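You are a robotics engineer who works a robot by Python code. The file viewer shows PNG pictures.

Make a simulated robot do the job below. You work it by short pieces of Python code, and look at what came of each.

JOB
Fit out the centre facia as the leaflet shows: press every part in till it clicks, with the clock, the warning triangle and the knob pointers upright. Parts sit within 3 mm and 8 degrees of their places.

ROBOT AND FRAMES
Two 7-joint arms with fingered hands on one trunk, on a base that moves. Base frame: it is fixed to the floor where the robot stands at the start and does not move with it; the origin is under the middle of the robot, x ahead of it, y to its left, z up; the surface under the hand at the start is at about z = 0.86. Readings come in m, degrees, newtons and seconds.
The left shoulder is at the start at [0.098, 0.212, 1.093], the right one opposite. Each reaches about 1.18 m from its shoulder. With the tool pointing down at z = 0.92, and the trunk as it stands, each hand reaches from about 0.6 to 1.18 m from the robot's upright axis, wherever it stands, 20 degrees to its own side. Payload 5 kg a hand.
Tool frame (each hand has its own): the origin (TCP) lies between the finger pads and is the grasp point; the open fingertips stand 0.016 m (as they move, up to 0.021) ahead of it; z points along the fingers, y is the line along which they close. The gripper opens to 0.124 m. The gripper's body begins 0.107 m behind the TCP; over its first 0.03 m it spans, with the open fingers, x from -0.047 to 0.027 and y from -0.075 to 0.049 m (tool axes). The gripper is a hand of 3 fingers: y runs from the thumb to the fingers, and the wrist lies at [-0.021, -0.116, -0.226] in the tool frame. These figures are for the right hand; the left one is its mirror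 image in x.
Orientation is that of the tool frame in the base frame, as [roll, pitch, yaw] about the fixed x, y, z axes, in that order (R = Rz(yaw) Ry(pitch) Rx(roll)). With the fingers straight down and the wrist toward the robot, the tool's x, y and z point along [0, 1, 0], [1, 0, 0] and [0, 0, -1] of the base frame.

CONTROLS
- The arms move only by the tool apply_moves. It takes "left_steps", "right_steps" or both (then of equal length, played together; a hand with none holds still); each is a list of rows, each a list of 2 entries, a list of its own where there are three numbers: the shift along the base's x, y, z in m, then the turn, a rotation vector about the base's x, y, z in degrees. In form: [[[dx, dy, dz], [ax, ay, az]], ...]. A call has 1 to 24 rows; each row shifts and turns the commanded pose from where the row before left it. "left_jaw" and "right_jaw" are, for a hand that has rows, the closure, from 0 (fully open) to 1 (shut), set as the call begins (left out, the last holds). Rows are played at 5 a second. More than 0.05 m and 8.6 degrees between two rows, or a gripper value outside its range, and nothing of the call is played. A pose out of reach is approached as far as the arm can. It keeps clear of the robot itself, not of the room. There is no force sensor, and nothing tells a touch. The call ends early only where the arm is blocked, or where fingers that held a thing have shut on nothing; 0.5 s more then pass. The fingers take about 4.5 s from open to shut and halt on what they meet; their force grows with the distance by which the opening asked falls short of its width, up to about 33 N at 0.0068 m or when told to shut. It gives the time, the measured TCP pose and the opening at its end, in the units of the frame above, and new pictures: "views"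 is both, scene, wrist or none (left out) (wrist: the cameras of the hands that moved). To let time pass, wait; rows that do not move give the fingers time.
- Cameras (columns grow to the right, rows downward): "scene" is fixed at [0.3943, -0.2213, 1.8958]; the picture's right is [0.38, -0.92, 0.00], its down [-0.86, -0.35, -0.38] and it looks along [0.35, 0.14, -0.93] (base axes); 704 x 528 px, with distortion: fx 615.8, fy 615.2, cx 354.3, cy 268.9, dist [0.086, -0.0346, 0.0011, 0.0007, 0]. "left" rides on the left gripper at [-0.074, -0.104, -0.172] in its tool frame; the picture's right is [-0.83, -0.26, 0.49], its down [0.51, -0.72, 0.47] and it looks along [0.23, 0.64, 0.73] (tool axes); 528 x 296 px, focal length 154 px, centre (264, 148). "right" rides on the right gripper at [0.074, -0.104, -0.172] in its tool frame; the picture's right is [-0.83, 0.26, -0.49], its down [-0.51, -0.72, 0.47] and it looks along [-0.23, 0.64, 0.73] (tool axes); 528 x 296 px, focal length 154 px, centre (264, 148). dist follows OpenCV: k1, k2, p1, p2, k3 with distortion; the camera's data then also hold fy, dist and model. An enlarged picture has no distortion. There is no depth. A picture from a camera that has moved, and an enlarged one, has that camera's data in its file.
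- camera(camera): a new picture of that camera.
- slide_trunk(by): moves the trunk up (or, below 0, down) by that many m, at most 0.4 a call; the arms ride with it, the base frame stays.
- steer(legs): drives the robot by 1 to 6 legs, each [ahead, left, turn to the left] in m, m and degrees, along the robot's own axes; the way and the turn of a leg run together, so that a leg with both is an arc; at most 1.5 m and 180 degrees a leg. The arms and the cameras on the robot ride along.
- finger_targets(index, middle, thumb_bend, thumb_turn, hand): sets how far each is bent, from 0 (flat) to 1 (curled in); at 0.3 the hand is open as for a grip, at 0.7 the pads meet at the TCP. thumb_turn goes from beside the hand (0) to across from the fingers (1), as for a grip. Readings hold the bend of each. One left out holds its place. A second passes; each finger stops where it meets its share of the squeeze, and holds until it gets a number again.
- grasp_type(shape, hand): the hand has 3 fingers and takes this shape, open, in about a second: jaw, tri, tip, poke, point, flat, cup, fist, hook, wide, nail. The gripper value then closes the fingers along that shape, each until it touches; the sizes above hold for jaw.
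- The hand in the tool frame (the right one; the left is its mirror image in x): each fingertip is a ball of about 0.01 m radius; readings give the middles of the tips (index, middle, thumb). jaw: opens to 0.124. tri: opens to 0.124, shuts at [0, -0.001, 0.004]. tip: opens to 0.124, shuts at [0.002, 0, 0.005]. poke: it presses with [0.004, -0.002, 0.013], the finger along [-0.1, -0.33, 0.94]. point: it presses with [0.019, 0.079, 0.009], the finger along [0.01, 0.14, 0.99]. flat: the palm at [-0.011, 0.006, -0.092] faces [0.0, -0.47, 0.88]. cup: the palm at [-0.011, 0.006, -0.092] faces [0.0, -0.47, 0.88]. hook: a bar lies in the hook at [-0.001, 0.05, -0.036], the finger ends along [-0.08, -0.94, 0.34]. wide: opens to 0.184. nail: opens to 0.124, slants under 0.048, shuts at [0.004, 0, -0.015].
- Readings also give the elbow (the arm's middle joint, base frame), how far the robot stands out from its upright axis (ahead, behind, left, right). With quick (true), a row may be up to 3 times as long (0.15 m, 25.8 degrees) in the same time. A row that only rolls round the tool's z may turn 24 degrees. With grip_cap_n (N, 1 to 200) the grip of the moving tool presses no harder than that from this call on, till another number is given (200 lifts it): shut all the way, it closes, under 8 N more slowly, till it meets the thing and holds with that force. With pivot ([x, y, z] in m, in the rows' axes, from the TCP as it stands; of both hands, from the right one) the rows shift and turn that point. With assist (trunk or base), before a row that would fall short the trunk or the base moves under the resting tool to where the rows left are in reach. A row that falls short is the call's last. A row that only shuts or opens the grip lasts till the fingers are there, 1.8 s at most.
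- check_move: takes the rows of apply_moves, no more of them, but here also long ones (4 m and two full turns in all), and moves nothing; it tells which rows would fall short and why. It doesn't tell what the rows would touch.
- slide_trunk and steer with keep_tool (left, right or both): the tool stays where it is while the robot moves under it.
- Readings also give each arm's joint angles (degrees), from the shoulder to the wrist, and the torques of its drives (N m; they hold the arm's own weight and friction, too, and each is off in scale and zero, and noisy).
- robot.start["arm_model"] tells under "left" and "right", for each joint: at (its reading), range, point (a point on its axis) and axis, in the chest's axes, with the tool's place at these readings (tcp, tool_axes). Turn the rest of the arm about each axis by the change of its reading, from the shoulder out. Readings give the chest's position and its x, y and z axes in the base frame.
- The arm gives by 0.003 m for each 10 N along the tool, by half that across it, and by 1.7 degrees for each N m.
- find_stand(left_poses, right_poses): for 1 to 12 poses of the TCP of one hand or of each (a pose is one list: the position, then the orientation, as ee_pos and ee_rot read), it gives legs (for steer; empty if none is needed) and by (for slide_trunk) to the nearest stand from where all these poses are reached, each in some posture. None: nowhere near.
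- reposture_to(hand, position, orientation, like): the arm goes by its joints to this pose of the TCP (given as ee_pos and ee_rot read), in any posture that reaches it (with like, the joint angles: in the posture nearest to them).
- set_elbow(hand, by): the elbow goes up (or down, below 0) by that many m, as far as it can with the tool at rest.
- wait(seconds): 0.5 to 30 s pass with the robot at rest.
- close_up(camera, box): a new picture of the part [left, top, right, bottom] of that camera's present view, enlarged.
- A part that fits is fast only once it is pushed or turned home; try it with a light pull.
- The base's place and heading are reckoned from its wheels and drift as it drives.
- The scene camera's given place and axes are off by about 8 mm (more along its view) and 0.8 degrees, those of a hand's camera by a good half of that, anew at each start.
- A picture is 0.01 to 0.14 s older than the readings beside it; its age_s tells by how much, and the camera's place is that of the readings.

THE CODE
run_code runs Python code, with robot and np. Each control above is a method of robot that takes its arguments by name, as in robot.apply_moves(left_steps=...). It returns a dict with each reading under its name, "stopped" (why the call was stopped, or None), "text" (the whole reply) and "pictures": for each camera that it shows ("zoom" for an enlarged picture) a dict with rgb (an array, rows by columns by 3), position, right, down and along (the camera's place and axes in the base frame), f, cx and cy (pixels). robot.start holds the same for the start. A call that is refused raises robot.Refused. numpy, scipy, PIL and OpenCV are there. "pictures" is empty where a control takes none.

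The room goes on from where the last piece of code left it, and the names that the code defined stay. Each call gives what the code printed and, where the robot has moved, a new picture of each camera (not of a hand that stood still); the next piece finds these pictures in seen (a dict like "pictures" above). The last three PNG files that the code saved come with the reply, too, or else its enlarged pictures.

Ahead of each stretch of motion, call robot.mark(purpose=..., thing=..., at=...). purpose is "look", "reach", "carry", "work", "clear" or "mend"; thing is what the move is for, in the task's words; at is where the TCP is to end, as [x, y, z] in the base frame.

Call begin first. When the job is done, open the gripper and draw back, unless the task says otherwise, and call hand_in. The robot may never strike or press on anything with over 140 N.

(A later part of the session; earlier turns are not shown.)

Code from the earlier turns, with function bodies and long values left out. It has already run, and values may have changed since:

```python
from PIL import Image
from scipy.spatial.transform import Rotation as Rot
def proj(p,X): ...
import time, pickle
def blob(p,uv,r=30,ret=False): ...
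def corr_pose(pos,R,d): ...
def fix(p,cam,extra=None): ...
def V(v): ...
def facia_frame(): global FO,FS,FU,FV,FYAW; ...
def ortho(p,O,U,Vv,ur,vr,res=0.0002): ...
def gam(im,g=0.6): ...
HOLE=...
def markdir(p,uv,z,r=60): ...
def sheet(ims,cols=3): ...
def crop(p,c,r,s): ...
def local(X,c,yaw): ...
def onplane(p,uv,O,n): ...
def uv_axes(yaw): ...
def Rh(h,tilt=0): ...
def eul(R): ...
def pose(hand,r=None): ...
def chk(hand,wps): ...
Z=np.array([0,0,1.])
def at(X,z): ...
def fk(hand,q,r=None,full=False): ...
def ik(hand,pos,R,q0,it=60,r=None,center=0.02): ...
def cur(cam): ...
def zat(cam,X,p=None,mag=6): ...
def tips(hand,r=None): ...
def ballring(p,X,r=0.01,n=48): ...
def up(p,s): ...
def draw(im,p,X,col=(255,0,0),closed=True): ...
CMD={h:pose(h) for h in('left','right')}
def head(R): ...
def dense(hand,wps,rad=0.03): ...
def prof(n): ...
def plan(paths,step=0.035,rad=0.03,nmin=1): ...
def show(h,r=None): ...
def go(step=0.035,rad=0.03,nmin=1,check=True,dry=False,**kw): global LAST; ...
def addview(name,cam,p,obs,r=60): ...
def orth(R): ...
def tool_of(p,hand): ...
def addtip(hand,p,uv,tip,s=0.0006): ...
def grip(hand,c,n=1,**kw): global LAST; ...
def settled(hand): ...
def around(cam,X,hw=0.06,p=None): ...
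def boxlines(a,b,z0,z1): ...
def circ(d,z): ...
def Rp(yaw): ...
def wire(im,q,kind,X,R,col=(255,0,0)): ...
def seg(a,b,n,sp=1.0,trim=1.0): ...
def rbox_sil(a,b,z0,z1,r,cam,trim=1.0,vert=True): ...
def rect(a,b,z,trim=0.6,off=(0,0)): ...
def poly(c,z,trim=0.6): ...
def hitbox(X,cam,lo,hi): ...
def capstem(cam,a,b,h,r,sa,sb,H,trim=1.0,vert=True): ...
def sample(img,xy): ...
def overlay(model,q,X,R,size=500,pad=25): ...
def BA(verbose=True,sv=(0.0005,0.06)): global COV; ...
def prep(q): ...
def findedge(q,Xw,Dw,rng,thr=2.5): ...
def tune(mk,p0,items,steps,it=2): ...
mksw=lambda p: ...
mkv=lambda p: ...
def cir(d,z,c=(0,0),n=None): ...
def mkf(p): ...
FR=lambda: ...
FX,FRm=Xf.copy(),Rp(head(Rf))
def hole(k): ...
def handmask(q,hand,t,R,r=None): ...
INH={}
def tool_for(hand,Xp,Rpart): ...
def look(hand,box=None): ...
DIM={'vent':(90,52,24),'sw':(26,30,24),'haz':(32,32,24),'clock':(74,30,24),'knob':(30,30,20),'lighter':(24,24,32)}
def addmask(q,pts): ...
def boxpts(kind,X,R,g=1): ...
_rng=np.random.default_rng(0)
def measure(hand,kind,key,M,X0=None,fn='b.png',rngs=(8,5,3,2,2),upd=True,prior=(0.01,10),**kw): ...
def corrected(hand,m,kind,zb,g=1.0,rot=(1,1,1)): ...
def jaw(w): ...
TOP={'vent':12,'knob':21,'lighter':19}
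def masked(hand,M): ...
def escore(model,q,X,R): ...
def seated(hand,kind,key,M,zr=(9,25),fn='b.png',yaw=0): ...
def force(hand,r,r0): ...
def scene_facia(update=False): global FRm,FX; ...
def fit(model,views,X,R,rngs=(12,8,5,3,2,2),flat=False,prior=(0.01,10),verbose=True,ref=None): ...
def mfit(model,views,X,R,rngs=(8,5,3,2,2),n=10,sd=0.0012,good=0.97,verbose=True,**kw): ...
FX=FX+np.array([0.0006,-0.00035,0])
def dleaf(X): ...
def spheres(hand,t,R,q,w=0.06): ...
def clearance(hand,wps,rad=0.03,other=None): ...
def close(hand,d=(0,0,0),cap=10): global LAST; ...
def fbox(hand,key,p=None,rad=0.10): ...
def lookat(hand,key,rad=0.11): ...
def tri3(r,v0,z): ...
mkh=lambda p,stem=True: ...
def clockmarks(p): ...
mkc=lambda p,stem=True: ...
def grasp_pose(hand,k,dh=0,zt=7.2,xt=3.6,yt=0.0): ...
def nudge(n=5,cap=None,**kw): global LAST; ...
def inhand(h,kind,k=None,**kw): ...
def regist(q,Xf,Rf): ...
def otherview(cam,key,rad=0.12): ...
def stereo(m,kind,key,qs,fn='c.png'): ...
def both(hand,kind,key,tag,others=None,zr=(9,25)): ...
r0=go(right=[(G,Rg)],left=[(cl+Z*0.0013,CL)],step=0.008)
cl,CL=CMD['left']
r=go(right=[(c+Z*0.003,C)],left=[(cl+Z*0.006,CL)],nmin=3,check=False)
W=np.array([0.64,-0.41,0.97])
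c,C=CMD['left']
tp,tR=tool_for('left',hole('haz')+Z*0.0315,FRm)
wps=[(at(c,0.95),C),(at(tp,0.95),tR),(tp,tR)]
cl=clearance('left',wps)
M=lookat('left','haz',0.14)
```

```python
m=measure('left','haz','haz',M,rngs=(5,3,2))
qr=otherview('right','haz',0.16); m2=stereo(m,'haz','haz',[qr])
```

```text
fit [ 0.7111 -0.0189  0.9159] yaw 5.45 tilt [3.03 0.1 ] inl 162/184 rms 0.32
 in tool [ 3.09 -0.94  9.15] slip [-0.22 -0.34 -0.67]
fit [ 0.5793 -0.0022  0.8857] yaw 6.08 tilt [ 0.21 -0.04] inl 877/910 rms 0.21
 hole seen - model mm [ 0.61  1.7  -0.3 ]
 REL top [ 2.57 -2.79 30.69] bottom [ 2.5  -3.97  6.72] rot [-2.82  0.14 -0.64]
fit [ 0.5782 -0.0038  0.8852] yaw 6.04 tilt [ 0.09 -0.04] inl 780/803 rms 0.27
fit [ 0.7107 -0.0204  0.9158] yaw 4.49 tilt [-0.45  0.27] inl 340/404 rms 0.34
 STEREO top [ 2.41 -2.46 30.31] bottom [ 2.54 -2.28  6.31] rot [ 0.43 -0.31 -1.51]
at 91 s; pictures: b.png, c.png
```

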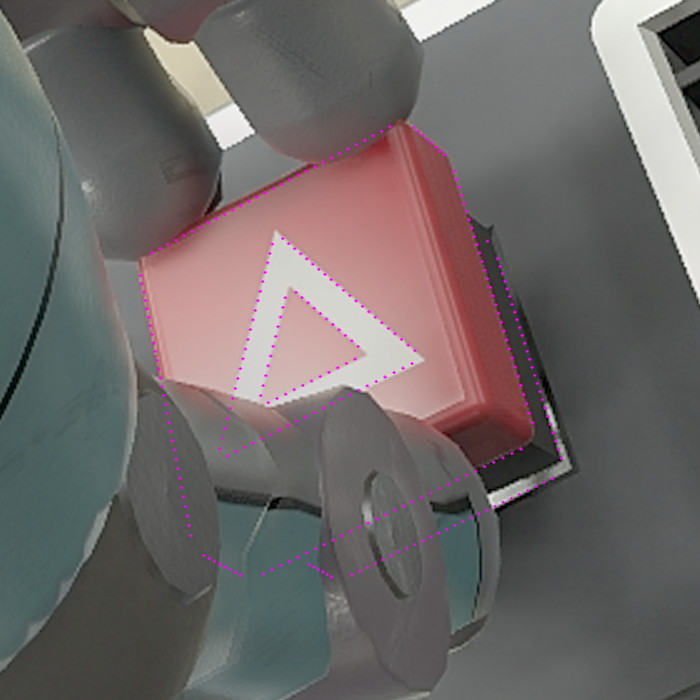

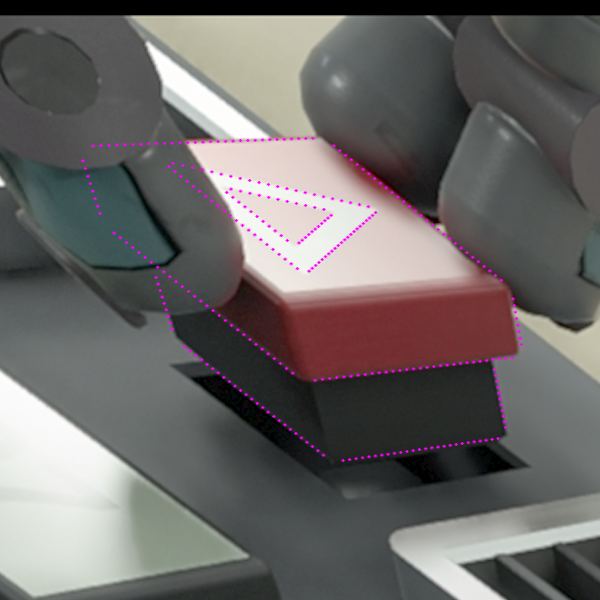

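```python
def stereo(m,kind,key,qs,fn='c.png',hand=None):
    A=FRm@m['Rf'].T; Xf=m['H']-m['Rf']@np.r_[HOLE[key],0]/1e3; q=regist(m['q'],Xf,m['Rf'])
    X,Q=mfit(kind,[q]+qs,FX+A@(m['X']-Xf),A@m['Q'],(5,3,2),n=4,sd=0.0003,good=0.9); H=hole(key)
    top=FRm.T@(X-H)*1e3; bot=FRm.T@(X-Q[:,2]*DIM[kind][2]/1e3-H)*1e3; rv=np.degrees(Rot.from_matrix(FRm.T@Q).as_rotvec())
    Xw=Xf+A.T@(X-FX); Qw=A.T@Q; x=m['R'].T@(Xw-m['t'])
    print(' STEREO top',top.round(2),'bottom',bot.round(2),'rot',rv.round(2),'in tool',(x*1e3).round(2))
    if hand: INH[hand]=(x,m['R'].T@Qw)
    if fn: Image.fromarray(sheet([overlay(kind,k,X,Q,600,40) for k in [q]+qs],len(qs)+1)).save(fn)
    o=dict(m); o.update(top=top,bot=bot,rv=rv,X=Xw,Q=Qw); return o
def ms(hand,kind,key,others=None,fn='c.png',rad=0.14):
    M=lookat(hand,key,rad); m=measure(hand,kind,key,M,fn=None,rngs=(5,3,2),prior=(0.002,0.3),sd=0.0005,good=0.92,n=6)
    others=others if others is not None else ['left' if hand=='right' else 'right']
    return stereo(m,kind,key,[otherview(o,key,0.16) for o in others],fn,hand)
m2=stereo(m,'haz','haz',[qr],None,'left')
tp,tR=corrected('left',m2,'haz',1.8,0.75,(0,0,1.3))
robot.mark(purpose='carry',thing='warning triangle button',at=(tp-Z*.015).tolist())
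r0=go(left=[(tp,tR)],nmin=2)
m=ms('left','haz','haz')
```

```text
fit [ 0.7107 -0.0204  0.9158] yaw 4.49 tilt [-0.45  0.27] inl 340/405 rms 0.34
 STEREO top [ 2.41 -2.46 30.3 ] bottom [ 2.54 -2.28  6.31] rot [ 0.42 -0.31 -1.52] in tool [ 3.26 -0.61  9.53]
left t 91.4 pos [ 0.7131 -0.0197  0.9232] head 8.6 err mm [-2.1 -1.1  0.7] deg [-0.02  0.2   0.07] open 0.023 stopped None
   tips [[-9.7, 20.1, 5.8], [15.1, 23.0, 4.9], [0.7, -26.3, 3.7]] bend [0.63, 0.62, 0.61, 1.0]
   q [122.5, 30.3, -79.2, 116.2, -125.7, 98.9, -91.3] tau [34.33, 0.22, 11.27, 1.14, -0.83, -0.22, -0.06]
left settled [ 0.7146 -0.0186  0.9221] err mm [-0.6  0.  -0.4] deg [ 0.07  0.27 -0.02]
fit [ 0.7137 -0.0155  0.912 ] yaw 6.30 tilt [-0.35  0.06] inl 159/165 rms 0.31
 in tool [ 3.43 -0.31 10.01] slip [0.17 0.3  0.48]
fit [ 0.5796 -0.0025  0.8858] yaw 6.01 tilt [ 0.15 -0.06] inl 968/1001 rms 0.23
 hole seen - model mm [ 0.87  1.23 -0.07]
 REL top [-1.08  0.02 26.56] bottom [-1.01  0.22  2.56] rot [ 0.48 -0.17  0.28]
fit [ 0.5792 -0.003   0.8852] yaw 5.96 tilt [ 0.06 -0.05] inl 826/856 rms 0.26
fit [ 0.7125 -0.0169  0.9127] yaw 6.37 tilt [-0.4   0.32] inl 316/384 rms 0.33
 STEREO top [-0.88 -0.31 27.15] bottom [-0.72 -0.16  3.15] rot [ 0.36 -0.36  0.37] in tool [ 3.23 -0.65  9.43]
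at 91 s; pictures: scene, left, c.png
```

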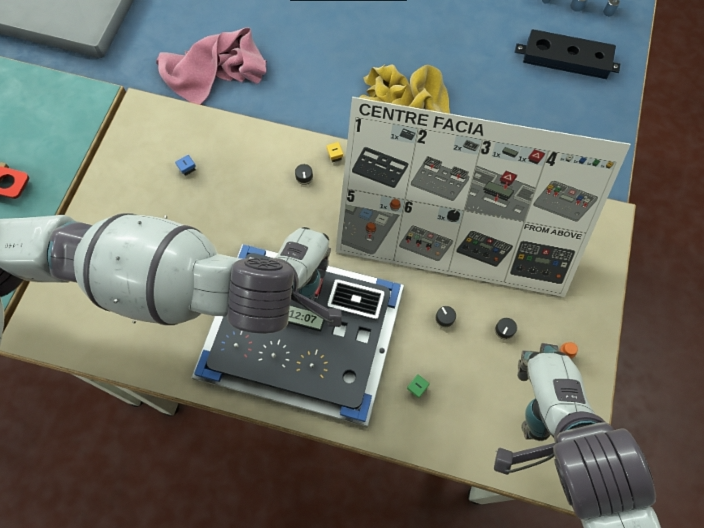

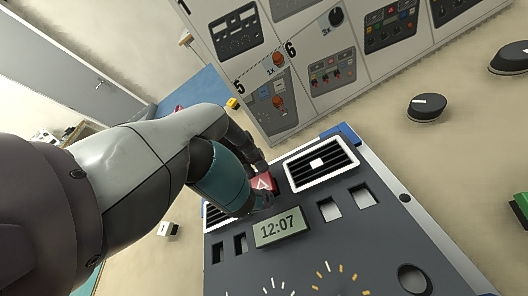

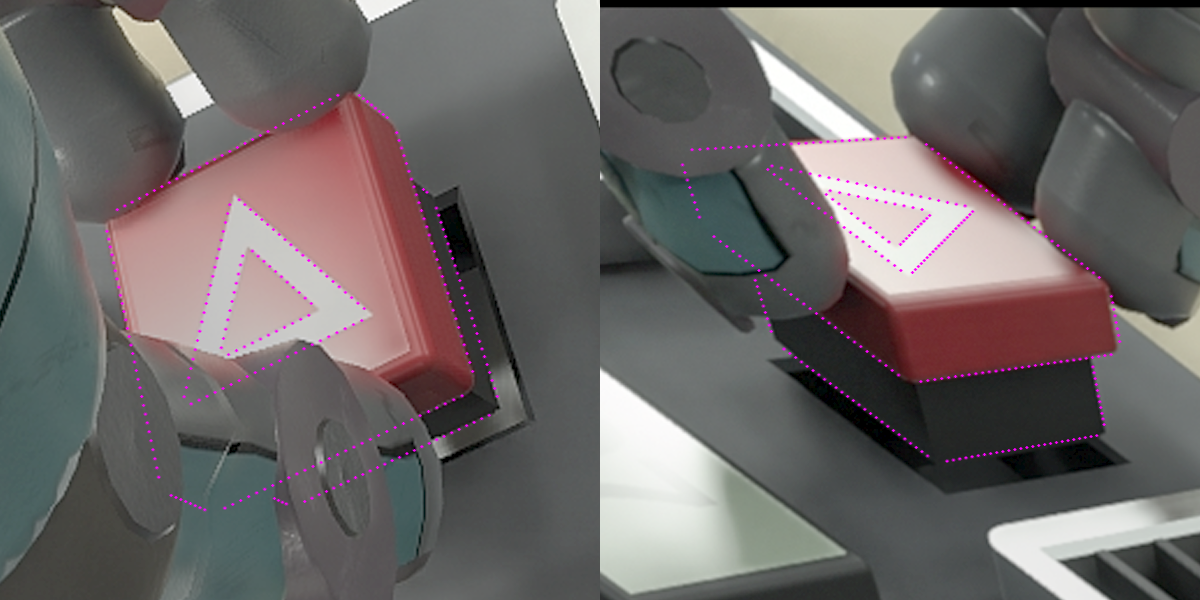

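```python
tp,tR=corrected('left',m,'haz',-13.3,0.5,(0,0,0))
robot.mark(purpose='work',thing='warning triangle button',at=tp.tolist())
c,C=CMD['left']
r=go(left=[(at(tp,c[2]-.001),tR),(tp+Z*0.008,tR)],step=0.004,check=False); F=force('left',r,r0)
s=both('left','haz_cap','haz','a',zr=(12,26))
assert s['top'][2]<21.5 and F[2]>-4
r=go(left=[(tp-Z*0.016,tR)],step=0.005,check=False); force('left',r,r0)
s=both('left','haz_cap','haz','b')
```

```text
left t 92.6 pos [ 0.713  -0.02    0.9186] head 8.5 err mm [-2.4 -1.1  4.5] deg [-0.02  0.2  -0.03] open 0.0239 stopped None
   tips [[-9.7, 20.1, 5.8], [15.2, 21.1, 4.2], [0.0, -26.8, 4.3]] bend [0.63, 0.63, 0.6, 1.0]
   q [122.1, 30.3, -79.6, 116.1, -126.2, 98.5, -91.3] tau [29.4, 3.23, 8.59, -0.12, -0.38, 0.55, -0.12]
   force on world N [ 1.4  2.7 -6.9]
left settled [ 0.7157 -0.0201  0.9169] err mm [ 0.3 -1.2  2.8] deg [-0.    0.21 -0.09]
fit [ 0.5802 -0.0032  0.886 ] yaw 6.02 tilt [0.17 0.03] inl 534/541 rms 0.18
fit [ 0.5779 -0.0032  0.8841] yaw 6.06 tilt [0.06 0.07] inl 592/643 rms 0.29
fit [ 0.7126 -0.0185  0.9084] yaw 7.95 tilt [ 1.99 -5.19] inl 253/301 rms 0.32
 SEATED haz a scan z 22.25 top [ 0.7  -0.36 22.9 ] rot [-1.35  5.4   1.89] | TCP rel hole [ 3.07  0.91 31.29]
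Traceback (most recent call last):
  File "code69", line 7, in <module>
    assert s['top'][2]<21.5 and F[2]>-4
           ^^^^^^^^^^^^^^^^^^^^^^^^^^^^
AssertionError
at 93 s; pictures: scene, left, a.png
```

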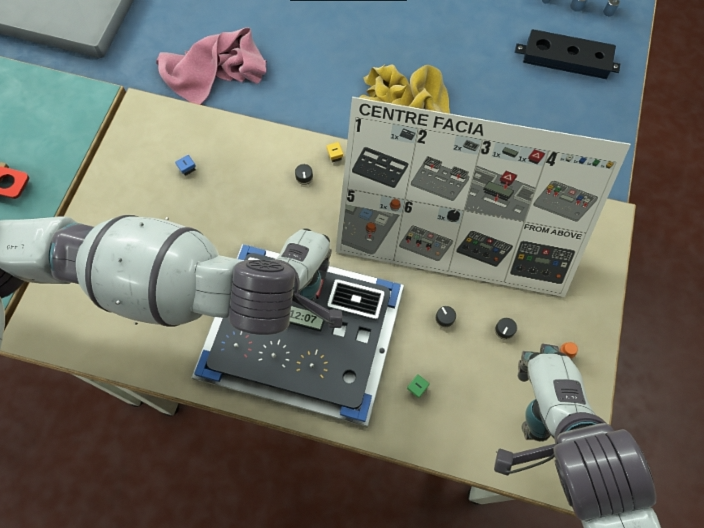

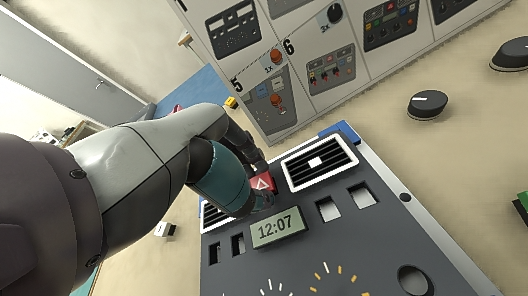

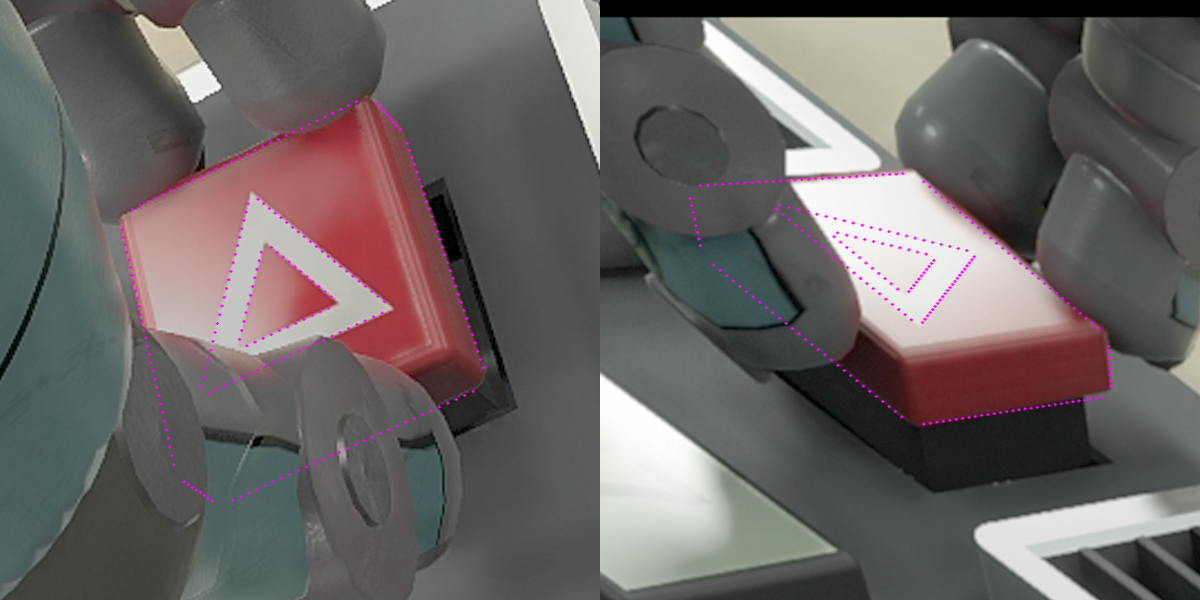

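```python
c,C=CMD['left']
robot.mark(purpose='mend',thing='warning triangle button',at=(c+Z*.0042).tolist())
r=go(left=[(c+Z*0.0042,C)],nmin=2,check=False); force('left',r,r0)
s=both('left','haz_cap','haz','a',zr=(18,28))
```

```text
left t 93.3 pos [ 0.7142 -0.018   0.9188] head 8.6 err mm [-1.2  0.9  0.5] deg [-0.02  0.2   0.07] open 0.0235 stopped None
   tips [[-9.7, 20.1, 5.8], [14.7, 20.4, 4.7], [0.0, -26.8, 4.3]] bend [0.63, 0.63, 0.6, 1.0]
   q [122.2, 30.4, -79.5, 116.1, -126.0, 98.6, -91.4] tau [32.38, 2.5, 10.4, 0.7, -0.69, 0.1, -0.07]
   force on world N [ 0.7  1.5 -2.5]
left settled [ 0.714  -0.0174  0.9188] err mm [-1.3  1.6  0.5] deg [ 0.14  0.3  -0.03]
fit [ 0.5784 -0.0016  0.8867] yaw 6.04 tilt [ 0.18 -0.12] inl 584/593 rms 0.20
fit [ 0.5776 -0.0021  0.8841] yaw 6.07 tilt [0.18 0.  ] inl 613/663 rms 0.27
fit [ 0.7126 -0.0174  0.9094] yaw 8.39 tilt [ 1.87 -2.83] inl 191/227 rms 0.37
 SEATED haz a scan z 24.0 top [-0.37 -0.31 23.85] rot [-1.51  3.04  2.35] | TCP rel hole [ 1.85  1.16 32.52]
at 93 s; pictures: scene, a.png
```

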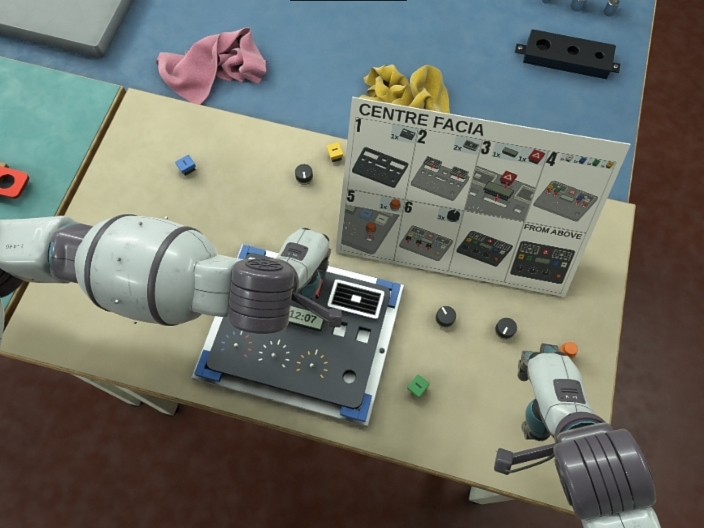

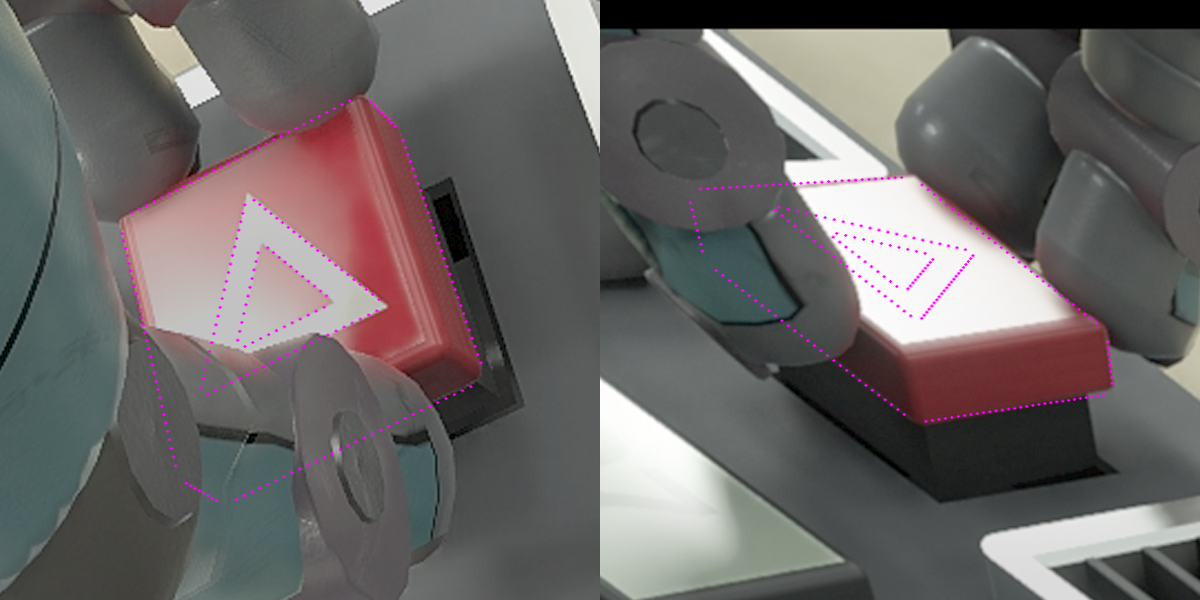

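```python
c,C=CMD['left']
dR=Rot.from_rotvec(FRm@np.radians([0.8,-1.8,-2.0])).as_matrix()
tp=c+FRm@np.array([0.6,0.2,2.5])/1e3
robot.mark(purpose='mend',thing='warning triangle button',at=tp.tolist())
r=go(left=[(tp,dR@C)],nmin=3,check=False); force('left',r,r0)
x,Q=INH['left']; INH['left']=(np.array([3.0,-1.2,9.0])/1e3, C.T@FRm@Rot.from_rotvec(np.radians([-1,2.2,2.3])).as_matrix())
def ms(hand,kind,key,others=None,fn='c.png',rad=0.14,pr=0.5):
    M=lookat(hand,key,rad); m=measure(hand,kind,key,M,fn=None,rngs=(5,3,2),prior=(0.002,pr),sd=0.0005,good=0.92,n=6)
    others=others if others is not None else ['left' if hand=='right' else 'right']
    return stereo(m,kind,key,[otherview(o,key,0.16) for o in others],fn,hand)
m=ms('left','haz','haz',pr=1.5)
```

```text
left t 94.4 pos [ 0.7151 -0.0182  0.9218] head 6.4 err mm [-0.5  1.3  1. ] deg [ 0.12  0.07 -0.1 ] open 0.0234 stopped None
   tips [[-9.7, 20.1, 5.8], [14.7, 20.4, 4.7], [-0.4, -26.2, 3.8]] bend [0.63, 0.63, 0.6, 1.0]
   q [121.7, 31.7, -78.9, 117.2, -126.8, 95.9, -92.6] tau [32.14, 1.45, 10.72, 1.57, -0.8, -0.15, 0.11]
   force on world N [ 0.6  0.2 -2. ]
left settled [ 0.7174 -0.0194  0.92  ] err mm [ 1.7  0.1 -0.8] deg [ 0.03  0.17 -0.24]
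fit [ 0.7162 -0.017   0.9104] yaw 5.56 tilt [ 1.16 -2.18] inl 131/149 rms 0.23
 in tool [ 3.   -0.93  9.43] slip [0.   0.27 0.43]
fit [ 0.5805 -0.0039  0.8853] yaw 5.99 tilt [0.19 0.01] inl 851/881 rms 0.20
 hole seen - model mm [ 1.83 -0.2  -0.63]
 REL top [-0.78  1.51 25.48] bottom [-1.73  1.2   1.5 ] rot [-0.75  2.27 -0.45]
fit [ 0.5775 -0.0023  0.8841] yaw 6.05 tilt [0.16 0.  ] inl 732/750 rms 0.28
fit [ 0.7141 -0.017   0.9114] yaw 5.63 tilt [ 0.79 -1.59] inl 196/254 rms 0.33
 STEREO top [-0.67  1.27 25.89] bottom [-1.37  1.02  1.91] rot [-0.62  1.66 -0.38] in tool [ 2.88 -1.16  9.02]
at 94 s; pictures: scene, c.png
```

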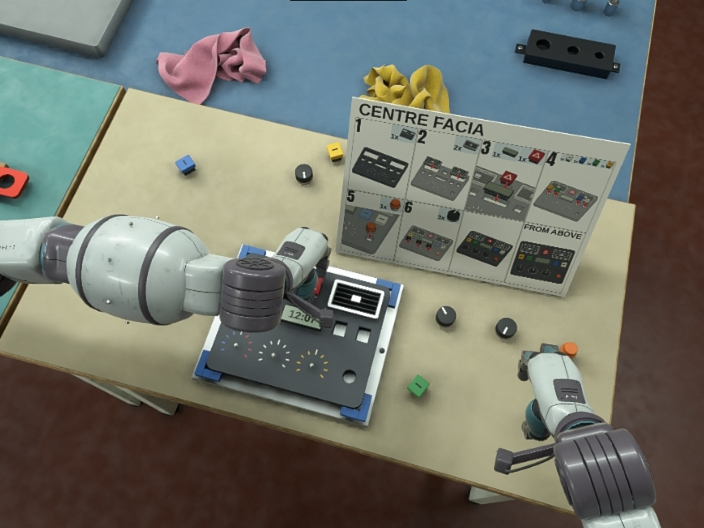

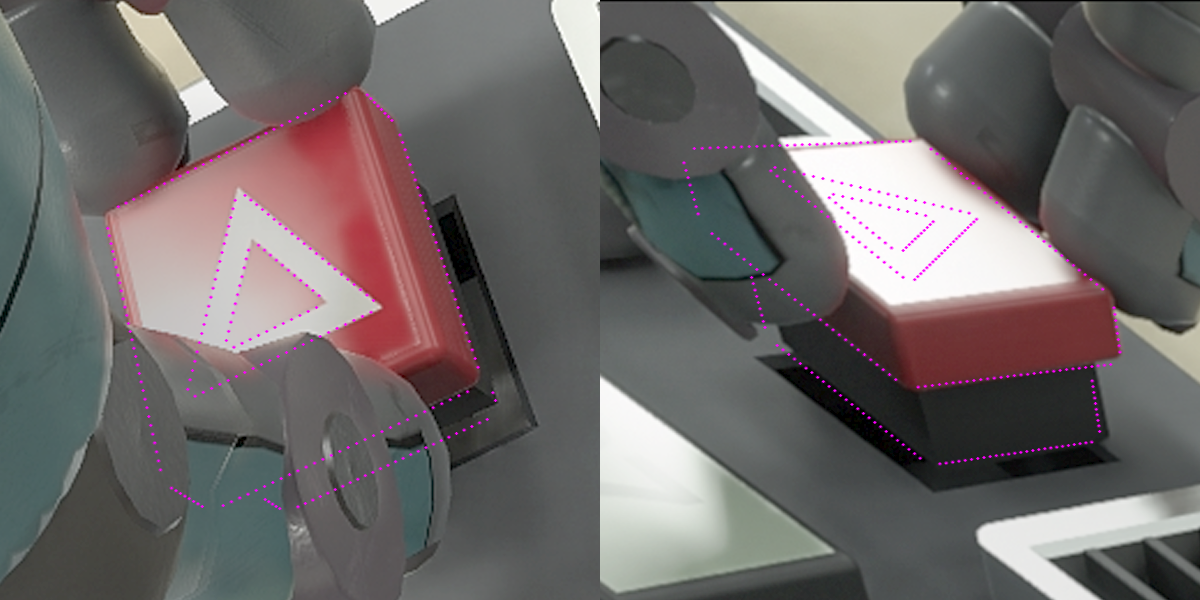

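```python
def rfit(model,views,X,R,n=14,sr=1.5,sd=0.0003,rngs=(6,4,3,2)):
    res=[]
    for i in range(n):
        X0,R0=(X,R) if (i<n//2 or not res) else max(res,key=lambda a:a[0])[1:3]
        if i: X0=X0+_rng.normal(size=3)*sd; R0=Rot.from_rotvec(np.radians(_rng.normal(size=3)*[sr,sr,sr/3])).as_matrix()@R0
        a,b=fit(model,views,X0,R0,rngs if i%2==0 else rngs[1:],verbose=False,prior=(0.005,5),ref=(X,R)); res.append((int(fit.inl.sum()),a,b))
    print('  starts',sorted([r[0] for r in res])[::-1]); b=max(res,key=lambda a:a[0])
    return fit(model,views,b[1],b[2],(2,2),prior=(0.005,5),ref=(X,R))
def stereo(m,kind,key,qs,fn='c.png',hand=None):
    A=FRm@m['Rf'].T; Xf=m['H']-m['Rf']@np.r_[HOLE[key],0]/1e3; q=regist(m['q'],Xf,m['Rf'])
    X,Q=rfit(kind,[q]+qs,FX+A@(m['X']-Xf),A@m['Q']); H=hole(key)
    top=FRm.T@(X-H)*1e3; bot=FRm.T@(X-Q[:,2]*DIM[kind][2]/1e3-H)*1e3; rv=np.degrees(Rot.from_matrix(FRm.T@Q).as_rotvec())
    Xw=Xf+A.T@(X-FX); Qw=A.T@Q; x=m['R'].T@(Xw-m['t'])
    print(' STEREO top',top.round(2),'bottom',bot.round(2),'rot',rv.round(2),'in tool',(x*1e3).round(2))
    if hand: INH[hand]=(x,m['R'].T@Qw)
    if fn: Image.fromarray(sheet([overlay(kind,k,X,Q,600,40) for k in [q]+qs],len(qs)+1)).save(fn)
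    o=dict(m); o.update(top=top,bot=bot,rv=rv,X=Xw,Q=Qw,qs=qs); return o
m=stereo(m,'haz','haz',[otherview('right','haz',0.16)],'c.png','left')
```

```text
fit [ 0.5775 -0.0023  0.8841] yaw 6.06 tilt [0.16 0.  ] inl 732/750 rms 0.28
  starts [205, 205, 205, 203, 202, 202, 202, 201, 201, 201, 201, 201, 201, 200]
fit [ 0.7141 -0.017   0.9114] yaw 5.70 tilt [ 0.77 -1.4 ] inl 200/255 rms 0.34
 STEREO top [-0.68  1.27 25.9 ] bottom [-1.3   1.01  1.91] rot [-0.62  1.47 -0.31] in tool [ 2.89 -1.16  9.01]
at 94 s; pictures: c.png
```

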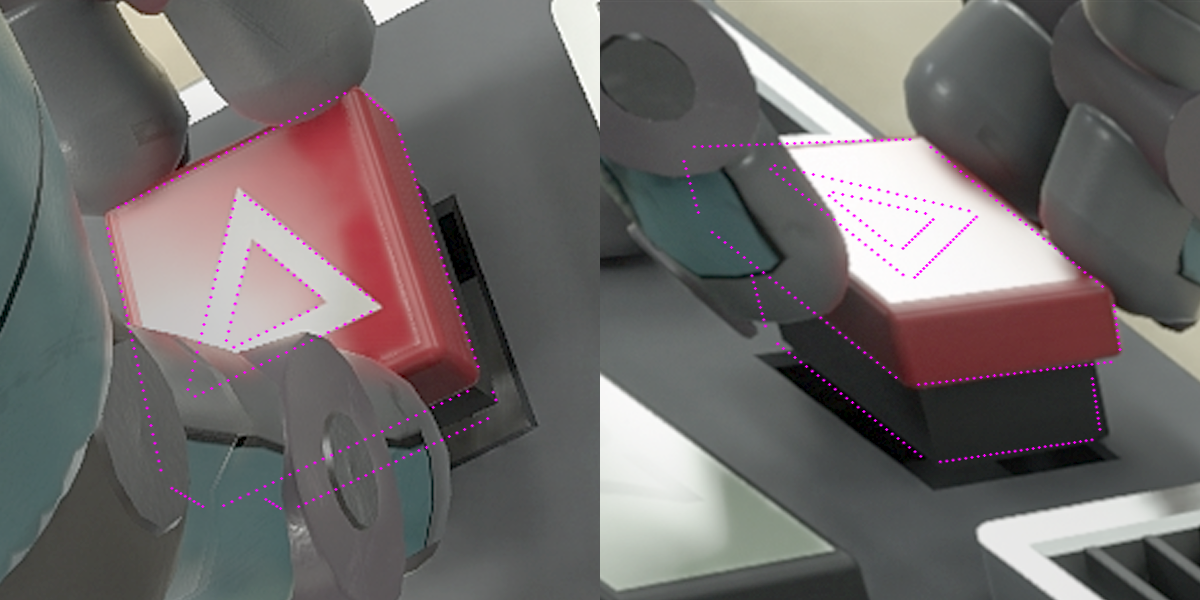

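```python
def findedge(q,Xw,Dw,rng,thr=2.2):
    u=proj(q,Xw); t=proj(q,Xw+Dw*1e-3)-u; t/=np.linalg.norm(t,axis=1)[:,None]; n=np.c_[-t[:,1],t[:,0]]
    s=np.arange(-rng-1,rng+1.01,0.5); img=prep(q)
    pr=sum(sample(img,u[:,None]+n[:,None]*s[None,:,None]+k*t[:,None]) for k in(-3,-1.5,0,1.5,3))/5
    g=np.linalg.norm(pr[:,2:]-pr[:,:-2],axis=2); ss=s[1:-1]
    pp=255*np.clip(pr,1e-6,None)**(1/2.2); gp=np.linalg.norm(pp[:,2:]-pp[:,:-2],axis=2)/np.sqrt(3)
    gp=gp*np.clip(75/(pp[:,1:-1].mean(2)+8),1,2.6)
    pk=np.zeros_like(g,bool); pk[:,1:-1]=(g[:,1:-1]>=g[:,:-2])&(g[:,1:-1]>g[:,2:])&(gp[:,1:-1]>thr)
    sc=np.where(pk,gp**0.35*np.exp(-0.5*(ss/(0.7*rng))**2),0); k=sc.argmax(1); ok=sc.max(1)>0; k=np.clip(k,1,len(ss)-2); i=np.arange(len(u))
    a,b,c=g[i,k-1],g[i,k],g[i,k+1]; off=ss[k]+0.25*(a-c)/np.minimum(a-2*b+c,-1e-9)
    H,W=img.shape[:2]; ok&=(u[:,0]>rng+4)&(u[:,0]<W-rng-4)&(u[:,1]>rng+4)&(u[:,1]<H-rng-4)&((Xw-q['position'])@q['along']>0.02)
    if 'mask' in q: ok&=q['mask'][np.clip(u[:,1].astype(int),0,H-1),np.clip(u[:,0].astype(int),0,W-1)]==0
    return u+n*np.where(ok,off,0)[:,None],n,ok
m['Q']=Rot.from_rotvec(FRm@np.radians([2,0,0])).as_matrix()@m['Q']
m=stereo(m,'haz','haz',m['qs'],'c.png','left')
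```

```text
starts [239, 239, 237, 237, 237, 237, 237, 236, 235, 233, 233, 231, 230, 215]
fit [ 0.7148 -0.0166  0.9104] yaw 4.99 tilt [-2.02 -1.98] inl 234/276 rms 0.26
 STEREO top [-0.99  2.02 24.91] bottom [-1.73  2.95  0.93] rot [ 2.2   1.77 -0.98] in tool [ 3.25 -0.42 10.  ]
at 94 s; pictures: c.png
```

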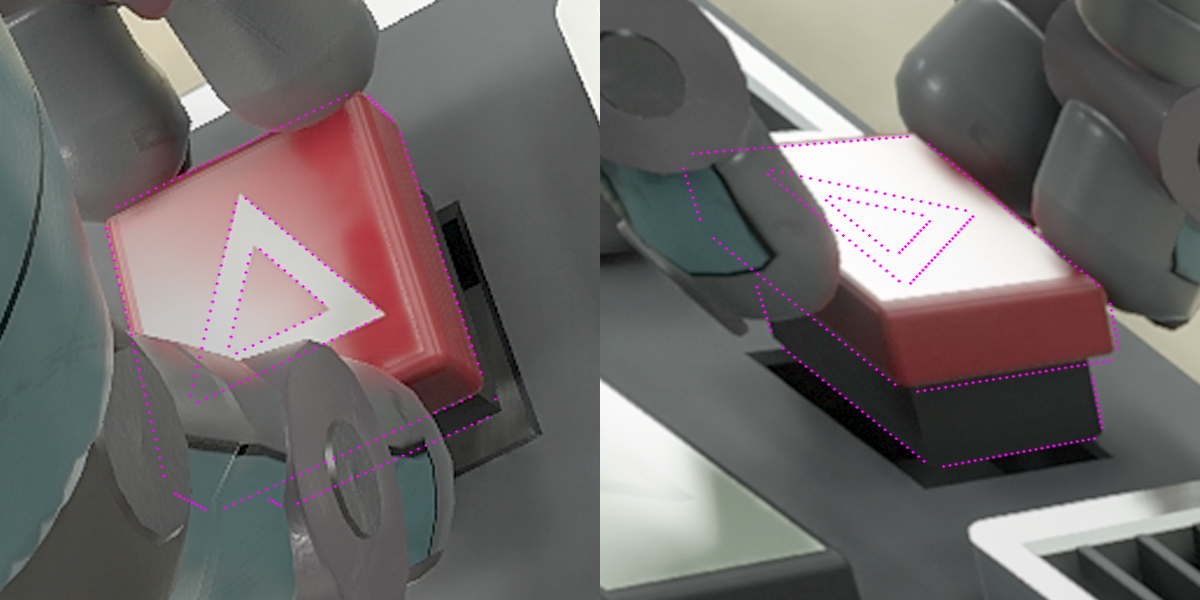

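```python
_settled=settled
def settled(hand):
    for i in range(8):
        p=cur(hand); time.sleep(0.5); p2=cur(hand)
        if np.allclose(p['position'],p2['position'],atol=1e-5): break
    return _settled(hand)
m=ms('left','haz','haz',pr=1.5)
```

```text
left settled [ 0.7174 -0.0194  0.92  ] err mm [ 1.7  0.1 -0.8] deg [ 0.03  0.17 -0.24]
fit [ 0.7168 -0.0167  0.9096] yaw 4.86 tilt [-1.89 -2.01] inl 135/140 rms 0.20
 in tool [ 3.31 -0.32 10.17] slip [0.06 0.1  0.18]
fit [ 0.5805 -0.0039  0.8853] yaw 5.99 tilt [0.19 0.01] inl 852/881 rms 0.20
 hole seen - model mm [ 1.83 -0.2  -0.63]
 REL top [-1.05  2.12 24.73] bottom [-1.79  3.08  0.76] rot [ 2.26  1.81 -1.1 ]
fit [ 0.5775 -0.0023  0.8841] yaw 6.05 tilt [0.15 0.  ] inl 748/764 rms 0.28
  starts [234, 234, 234, 234, 233, 233, 233, 233, 232, 231, 231, 231, 229, 209]
fit [ 0.7148 -0.0166  0.9104] yaw 5.01 tilt [-2.01 -1.99] inl 231/272 rms 0.27
 STEREO top [-1.    2.03 24.89] bottom [-1.74  2.95  0.92] rot [ 2.19  1.79 -0.96] in tool [ 3.26 -0.41 10.01]
at 94 s; pictures: c.png
```

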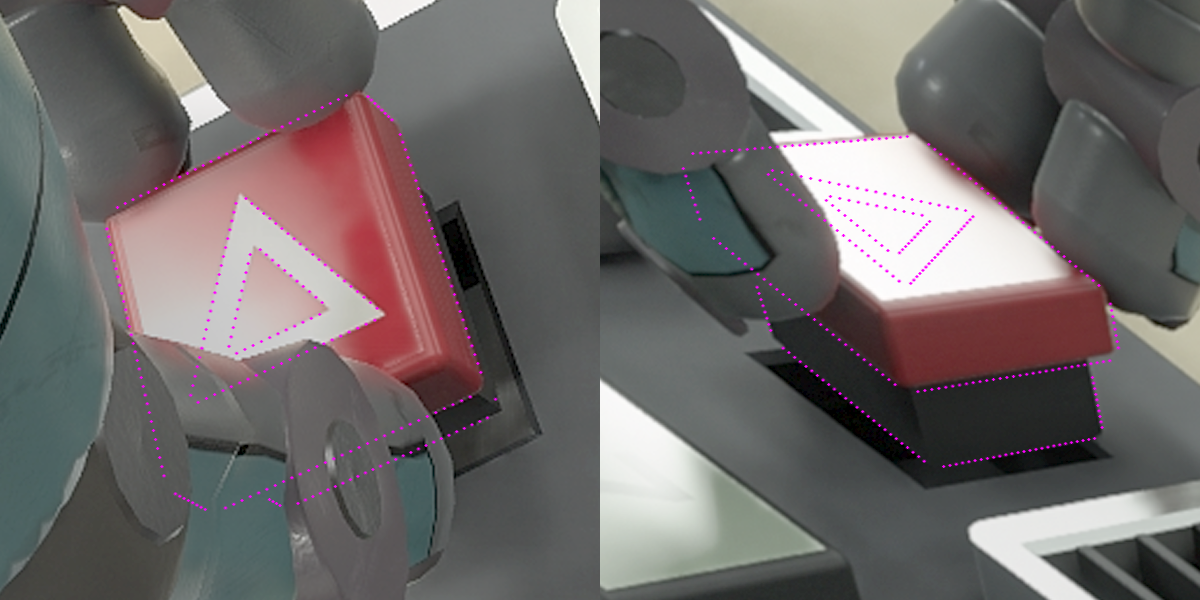

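```python
m['bot']=np.array([-1.6,2.7,1.3])
tp,tR=corrected('left',m,'haz',1.3,0.8,(1,1.1,1))
robot.mark(purpose='mend',thing='warning triangle button',at=tp.tolist())
r0=go(left=[(tp,tR)],nmin=3)
m=ms('left','haz','haz',pr=1.0)
```

```text
left t 95.4 pos [ 0.7136 -0.0199  0.9215] head 7.6 err mm [-1.   0.1  0.7] deg [-0.15  0.15  0.29] open 0.0234 stopped None
   tips [[-9.7, 20.1, 5.8], [14.7, 20.4, 4.7], [-0.4, -26.2, 3.8]] bend [0.63, 0.63, 0.6, 1.0]
   q [121.0, 32.0, -77.9, 116.8, -125.2, 95.5, -91.5] tau [33.51, 1.92, 11.78, 0.56, -0.58, -0.42, -0.05]
left settled [ 0.7148 -0.0195  0.9185] err mm [ 0.2  0.5 -2.4] deg [-0.23  0.24  0.18]
fit [ 0.7134 -0.0174  0.9088] yaw 6.56 tilt [ 2.72 -0.33] inl 140/157 rms 0.21
 in tool [ 3.03 -0.87  9.5 ] slip [-0.23 -0.46 -0.5 ]
fit [ 0.5801 -0.0027  0.8845] yaw 6.07 tilt [0.14 0.06] inl 962/992 rms 0.22
 hole seen - model mm [ 1.41  1.16 -1.31]
 REL top [ 0.76 -1.05 24.55] bottom [ 0.48 -2.11  0.57] rot [-2.53  0.67  0.47]
fit [ 0.5775 -0.0023  0.8841] yaw 6.06 tilt [0.17 0.01] inl 742/764 rms 0.28
  starts [353, 348, 347, 313, 313, 313, 309, 308, 289, 285, 279, 279, 277, 274]
fit [ 0.7119 -0.0187  0.9104] yaw 6.32 tilt [-0.18  1.43] inl 314/398 rms 0.33
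 STEREO top [ 0.79 -1.1  24.87] bottom [ 1.39 -1.09  0.87] rot [ 0.03 -1.44  0.32] in tool [ 2.97 -0.93  9.19]
at 95 s; pictures: scene, c.png
```

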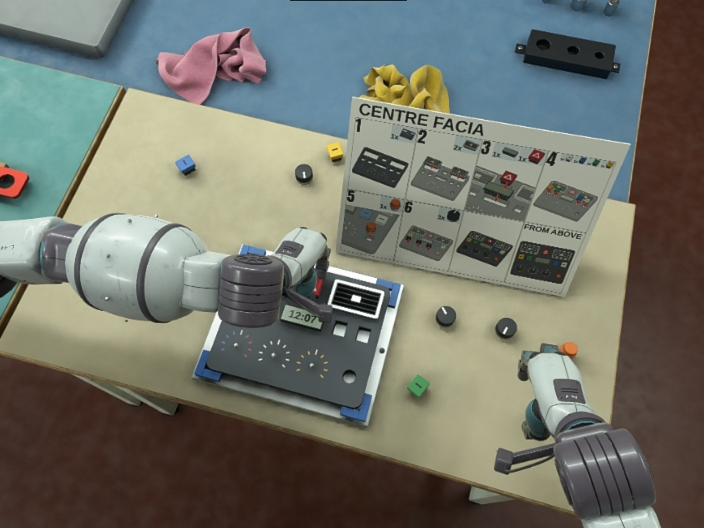

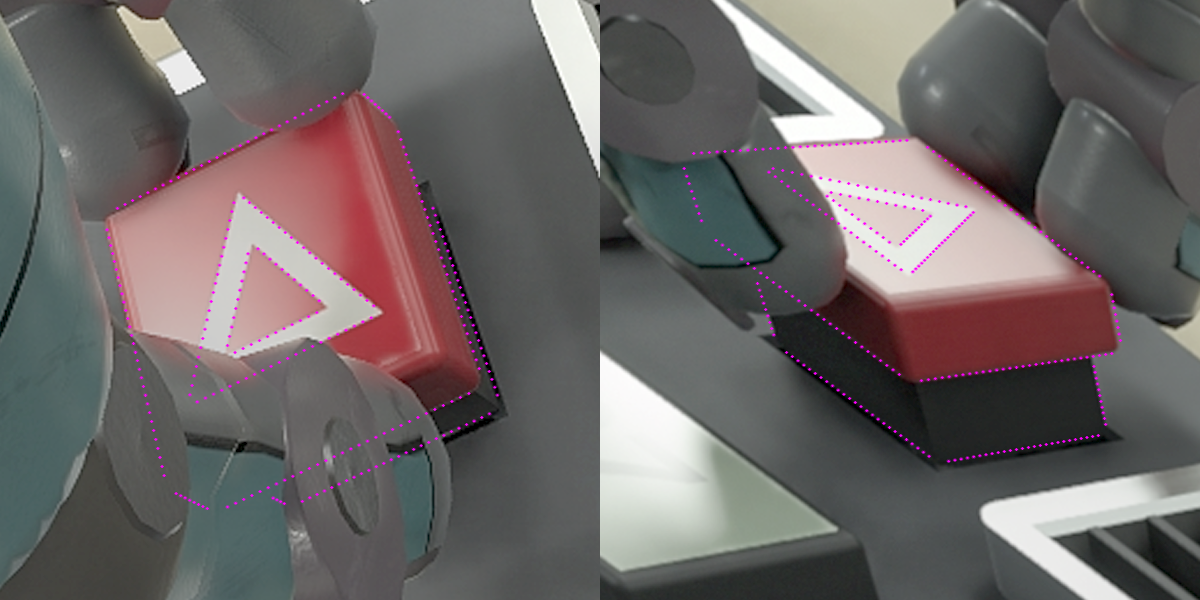

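```python
m['bot']=np.array([0.75,-1.0,0.8])
tp,tR=corrected('left',m,'haz',-1.2,0.85,(0,0,0))
c,C=CMD['left']
robot.mark(purpose='work',thing='warning triangle button',at=(tp-Z*.012).tolist())
r=go(left=[(at(tp,c[2]),tR),(tp,tR)],nmin=5,rad=0.0003,check=False); force('left',r,r0)
m=ms('left','haz_cap','haz',pr=1.0)
```

```text
left t 96.5 pos [ 0.7131 -0.019   0.9193] head 7.5 err mm [-2.3  0.2  0.5] deg [-0.15  0.15  0.19] open 0.0234 stopped None
   tips [[-9.7, 20.1, 5.8], [14.7, 20.4, 4.7], [-0.4, -26.2, 3.8]] bend [0.63, 0.63, 0.6, 1.0]
   q [120.9, 32.1, -78.0, 116.8, -125.4, 95.3, -91.6] tau [33.37, -0.06, 11.85, 1.39, -0.76, -0.27, 0.05]
   force on world N [-0.4 -0.4  0.6]
left settled [ 0.7145 -0.0184  0.9179] err mm [-0.9  0.8 -0.9] deg [-0.12  0.25  0.12]
fit [ 0.7131 -0.0163  0.9081] yaw 6.53 tilt [ 2.56 -0.13] inl 134/148 rms 0.22
 in tool [ 3.09 -0.79  9.64] slip [0.12 0.14 0.45]
fit [ 0.5787 -0.0024  0.8864] yaw 6.05 tilt [0.15 0.  ] inl 956/983 rms 0.22
 hole seen - model mm [0.01 1.45 0.47]
 REL top [ 0.02  0.15 22.05] bottom [-0.14 -0.85 -1.93] rot [-2.37  0.39  0.48]
fit [ 0.5775 -0.0023  0.8841] yaw 6.05 tilt [ 0.16 -0.  ] inl 728/755 rms 0.28
  starts [277, 274, 274, 274, 274, 274, 274, 274, 274, 273, 273, 273, 272, 272]
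fit [ 0.7128 -0.018   0.9082] yaw 6.44 tilt [0.82 0.82] inl 272/335 rms 0.31
 STEREO top [ 0.18 -0.1  22.64] bottom [ 0.49 -0.48 -1.36] rot [-0.9  -0.73  0.44] in tool [ 2.89 -1.06  9.08]
at 96 s; pictures: scene, c.png
```

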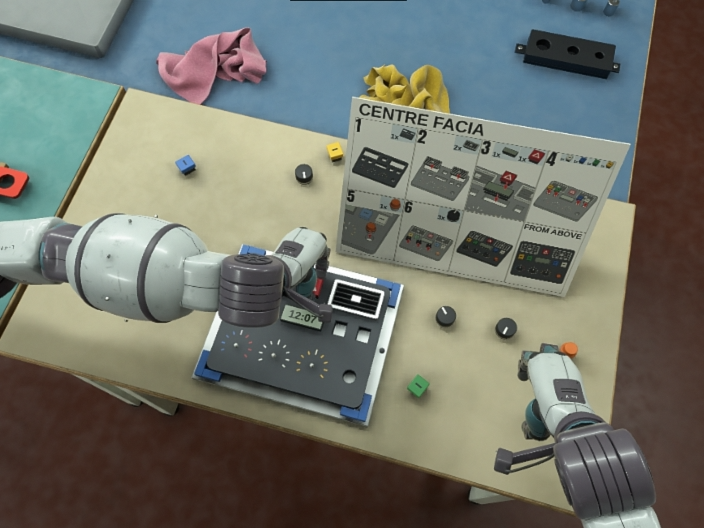

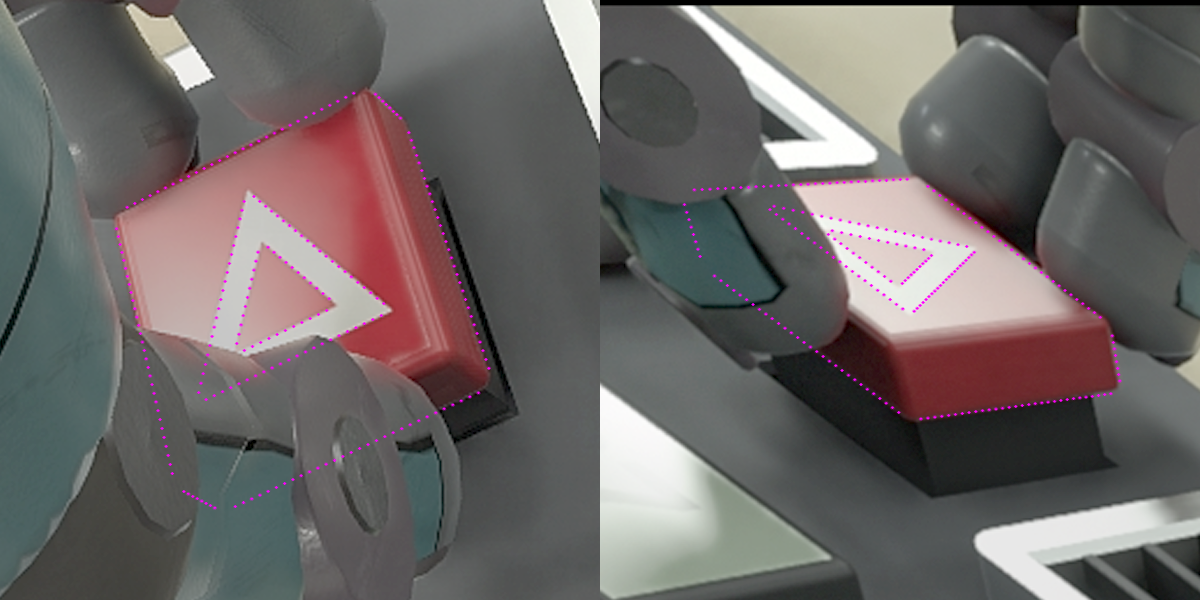

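```python
c,C=CMD['left']; tp=c-Z*(22.6-10.7)/1e3; tR=C
robot.mark(purpose='work',thing='warning triangle button',at=tp.tolist())
r=go(left=[(tp+Z*0.006,tR)],step=0.004,check=False); F=force('left',r,r0)
assert F[2]>-4
r=go(left=[(tp-Z*0.015,tR)],step=0.005,check=False); force('left',r,r0)
s=both('left','haz_cap','haz','b')
```

```text
left t 97.2 pos [ 0.7137 -0.0192  0.9131] head 7.6 err mm [-1.7  0.   0.2] deg [-0.15  0.15  0.29] open 0.0234 stopped None
   tips [[-9.7, 20.1, 5.8], [14.7, 20.4, 4.7], [-0.4, -26.2, 3.8]] bend [0.63, 0.63, 0.6, 1.0]
   q [120.5, 32.1, -78.3, 116.8, -125.8, 95.1, -91.5] tau [34.19, 0.82, 11.79, 1.05, -0.73, -0.46, 0.04]
   force on world N [-0.1 -0.5  0.8]
left t 98.5 pos [ 0.7148 -0.0202  0.9022] head 7.5 err mm [-0.6 -1.  10.3] deg [-0.29 -0.27  0.23] open 0.0265 stopped None
   tips [[-8.5, 19.0, 5.4], [17.0, 21.0, 3.7], [-0.1, -27.3, 3.5]] bend [0.63, 0.63, 0.59, 1.0]
   q [119.7, 32.3, -78.9, 117.0, -127.3, 94.4, -91.1] tau [21.15, 1.84, 2.76, 1.26, 1.22, 0.39, -0.24]
   force on world N [ -0.3  -0.3 -17.6]
left settled [ 0.7141 -0.018   0.903 ] err mm [-1.2  1.3 11.1] deg [-0.35 -0.23  0.08]
fit [ 0.5783 -0.0018  0.8858] yaw 5.99 tilt [0.24 0.11] inl 491/497 rms 0.19
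fit [ 0.5791 -0.0032  0.8842] yaw 5.91 tilt [ 0.07 -0.02] inl 641/664 rms 0.28
fit [ 0.7129 -0.0177  0.8962] yaw 6.72 tilt [ 1.48 -0.21] inl 262/320 rms 0.25
 SEATED haz b scan z 10.75 top [-0.04 -0.04 10.63] rot [-1.45  0.38  0.71] | TCP rel hole [ 2.25  1.27 17.76]
at 99 s; pictures: scene, left, b.png
```

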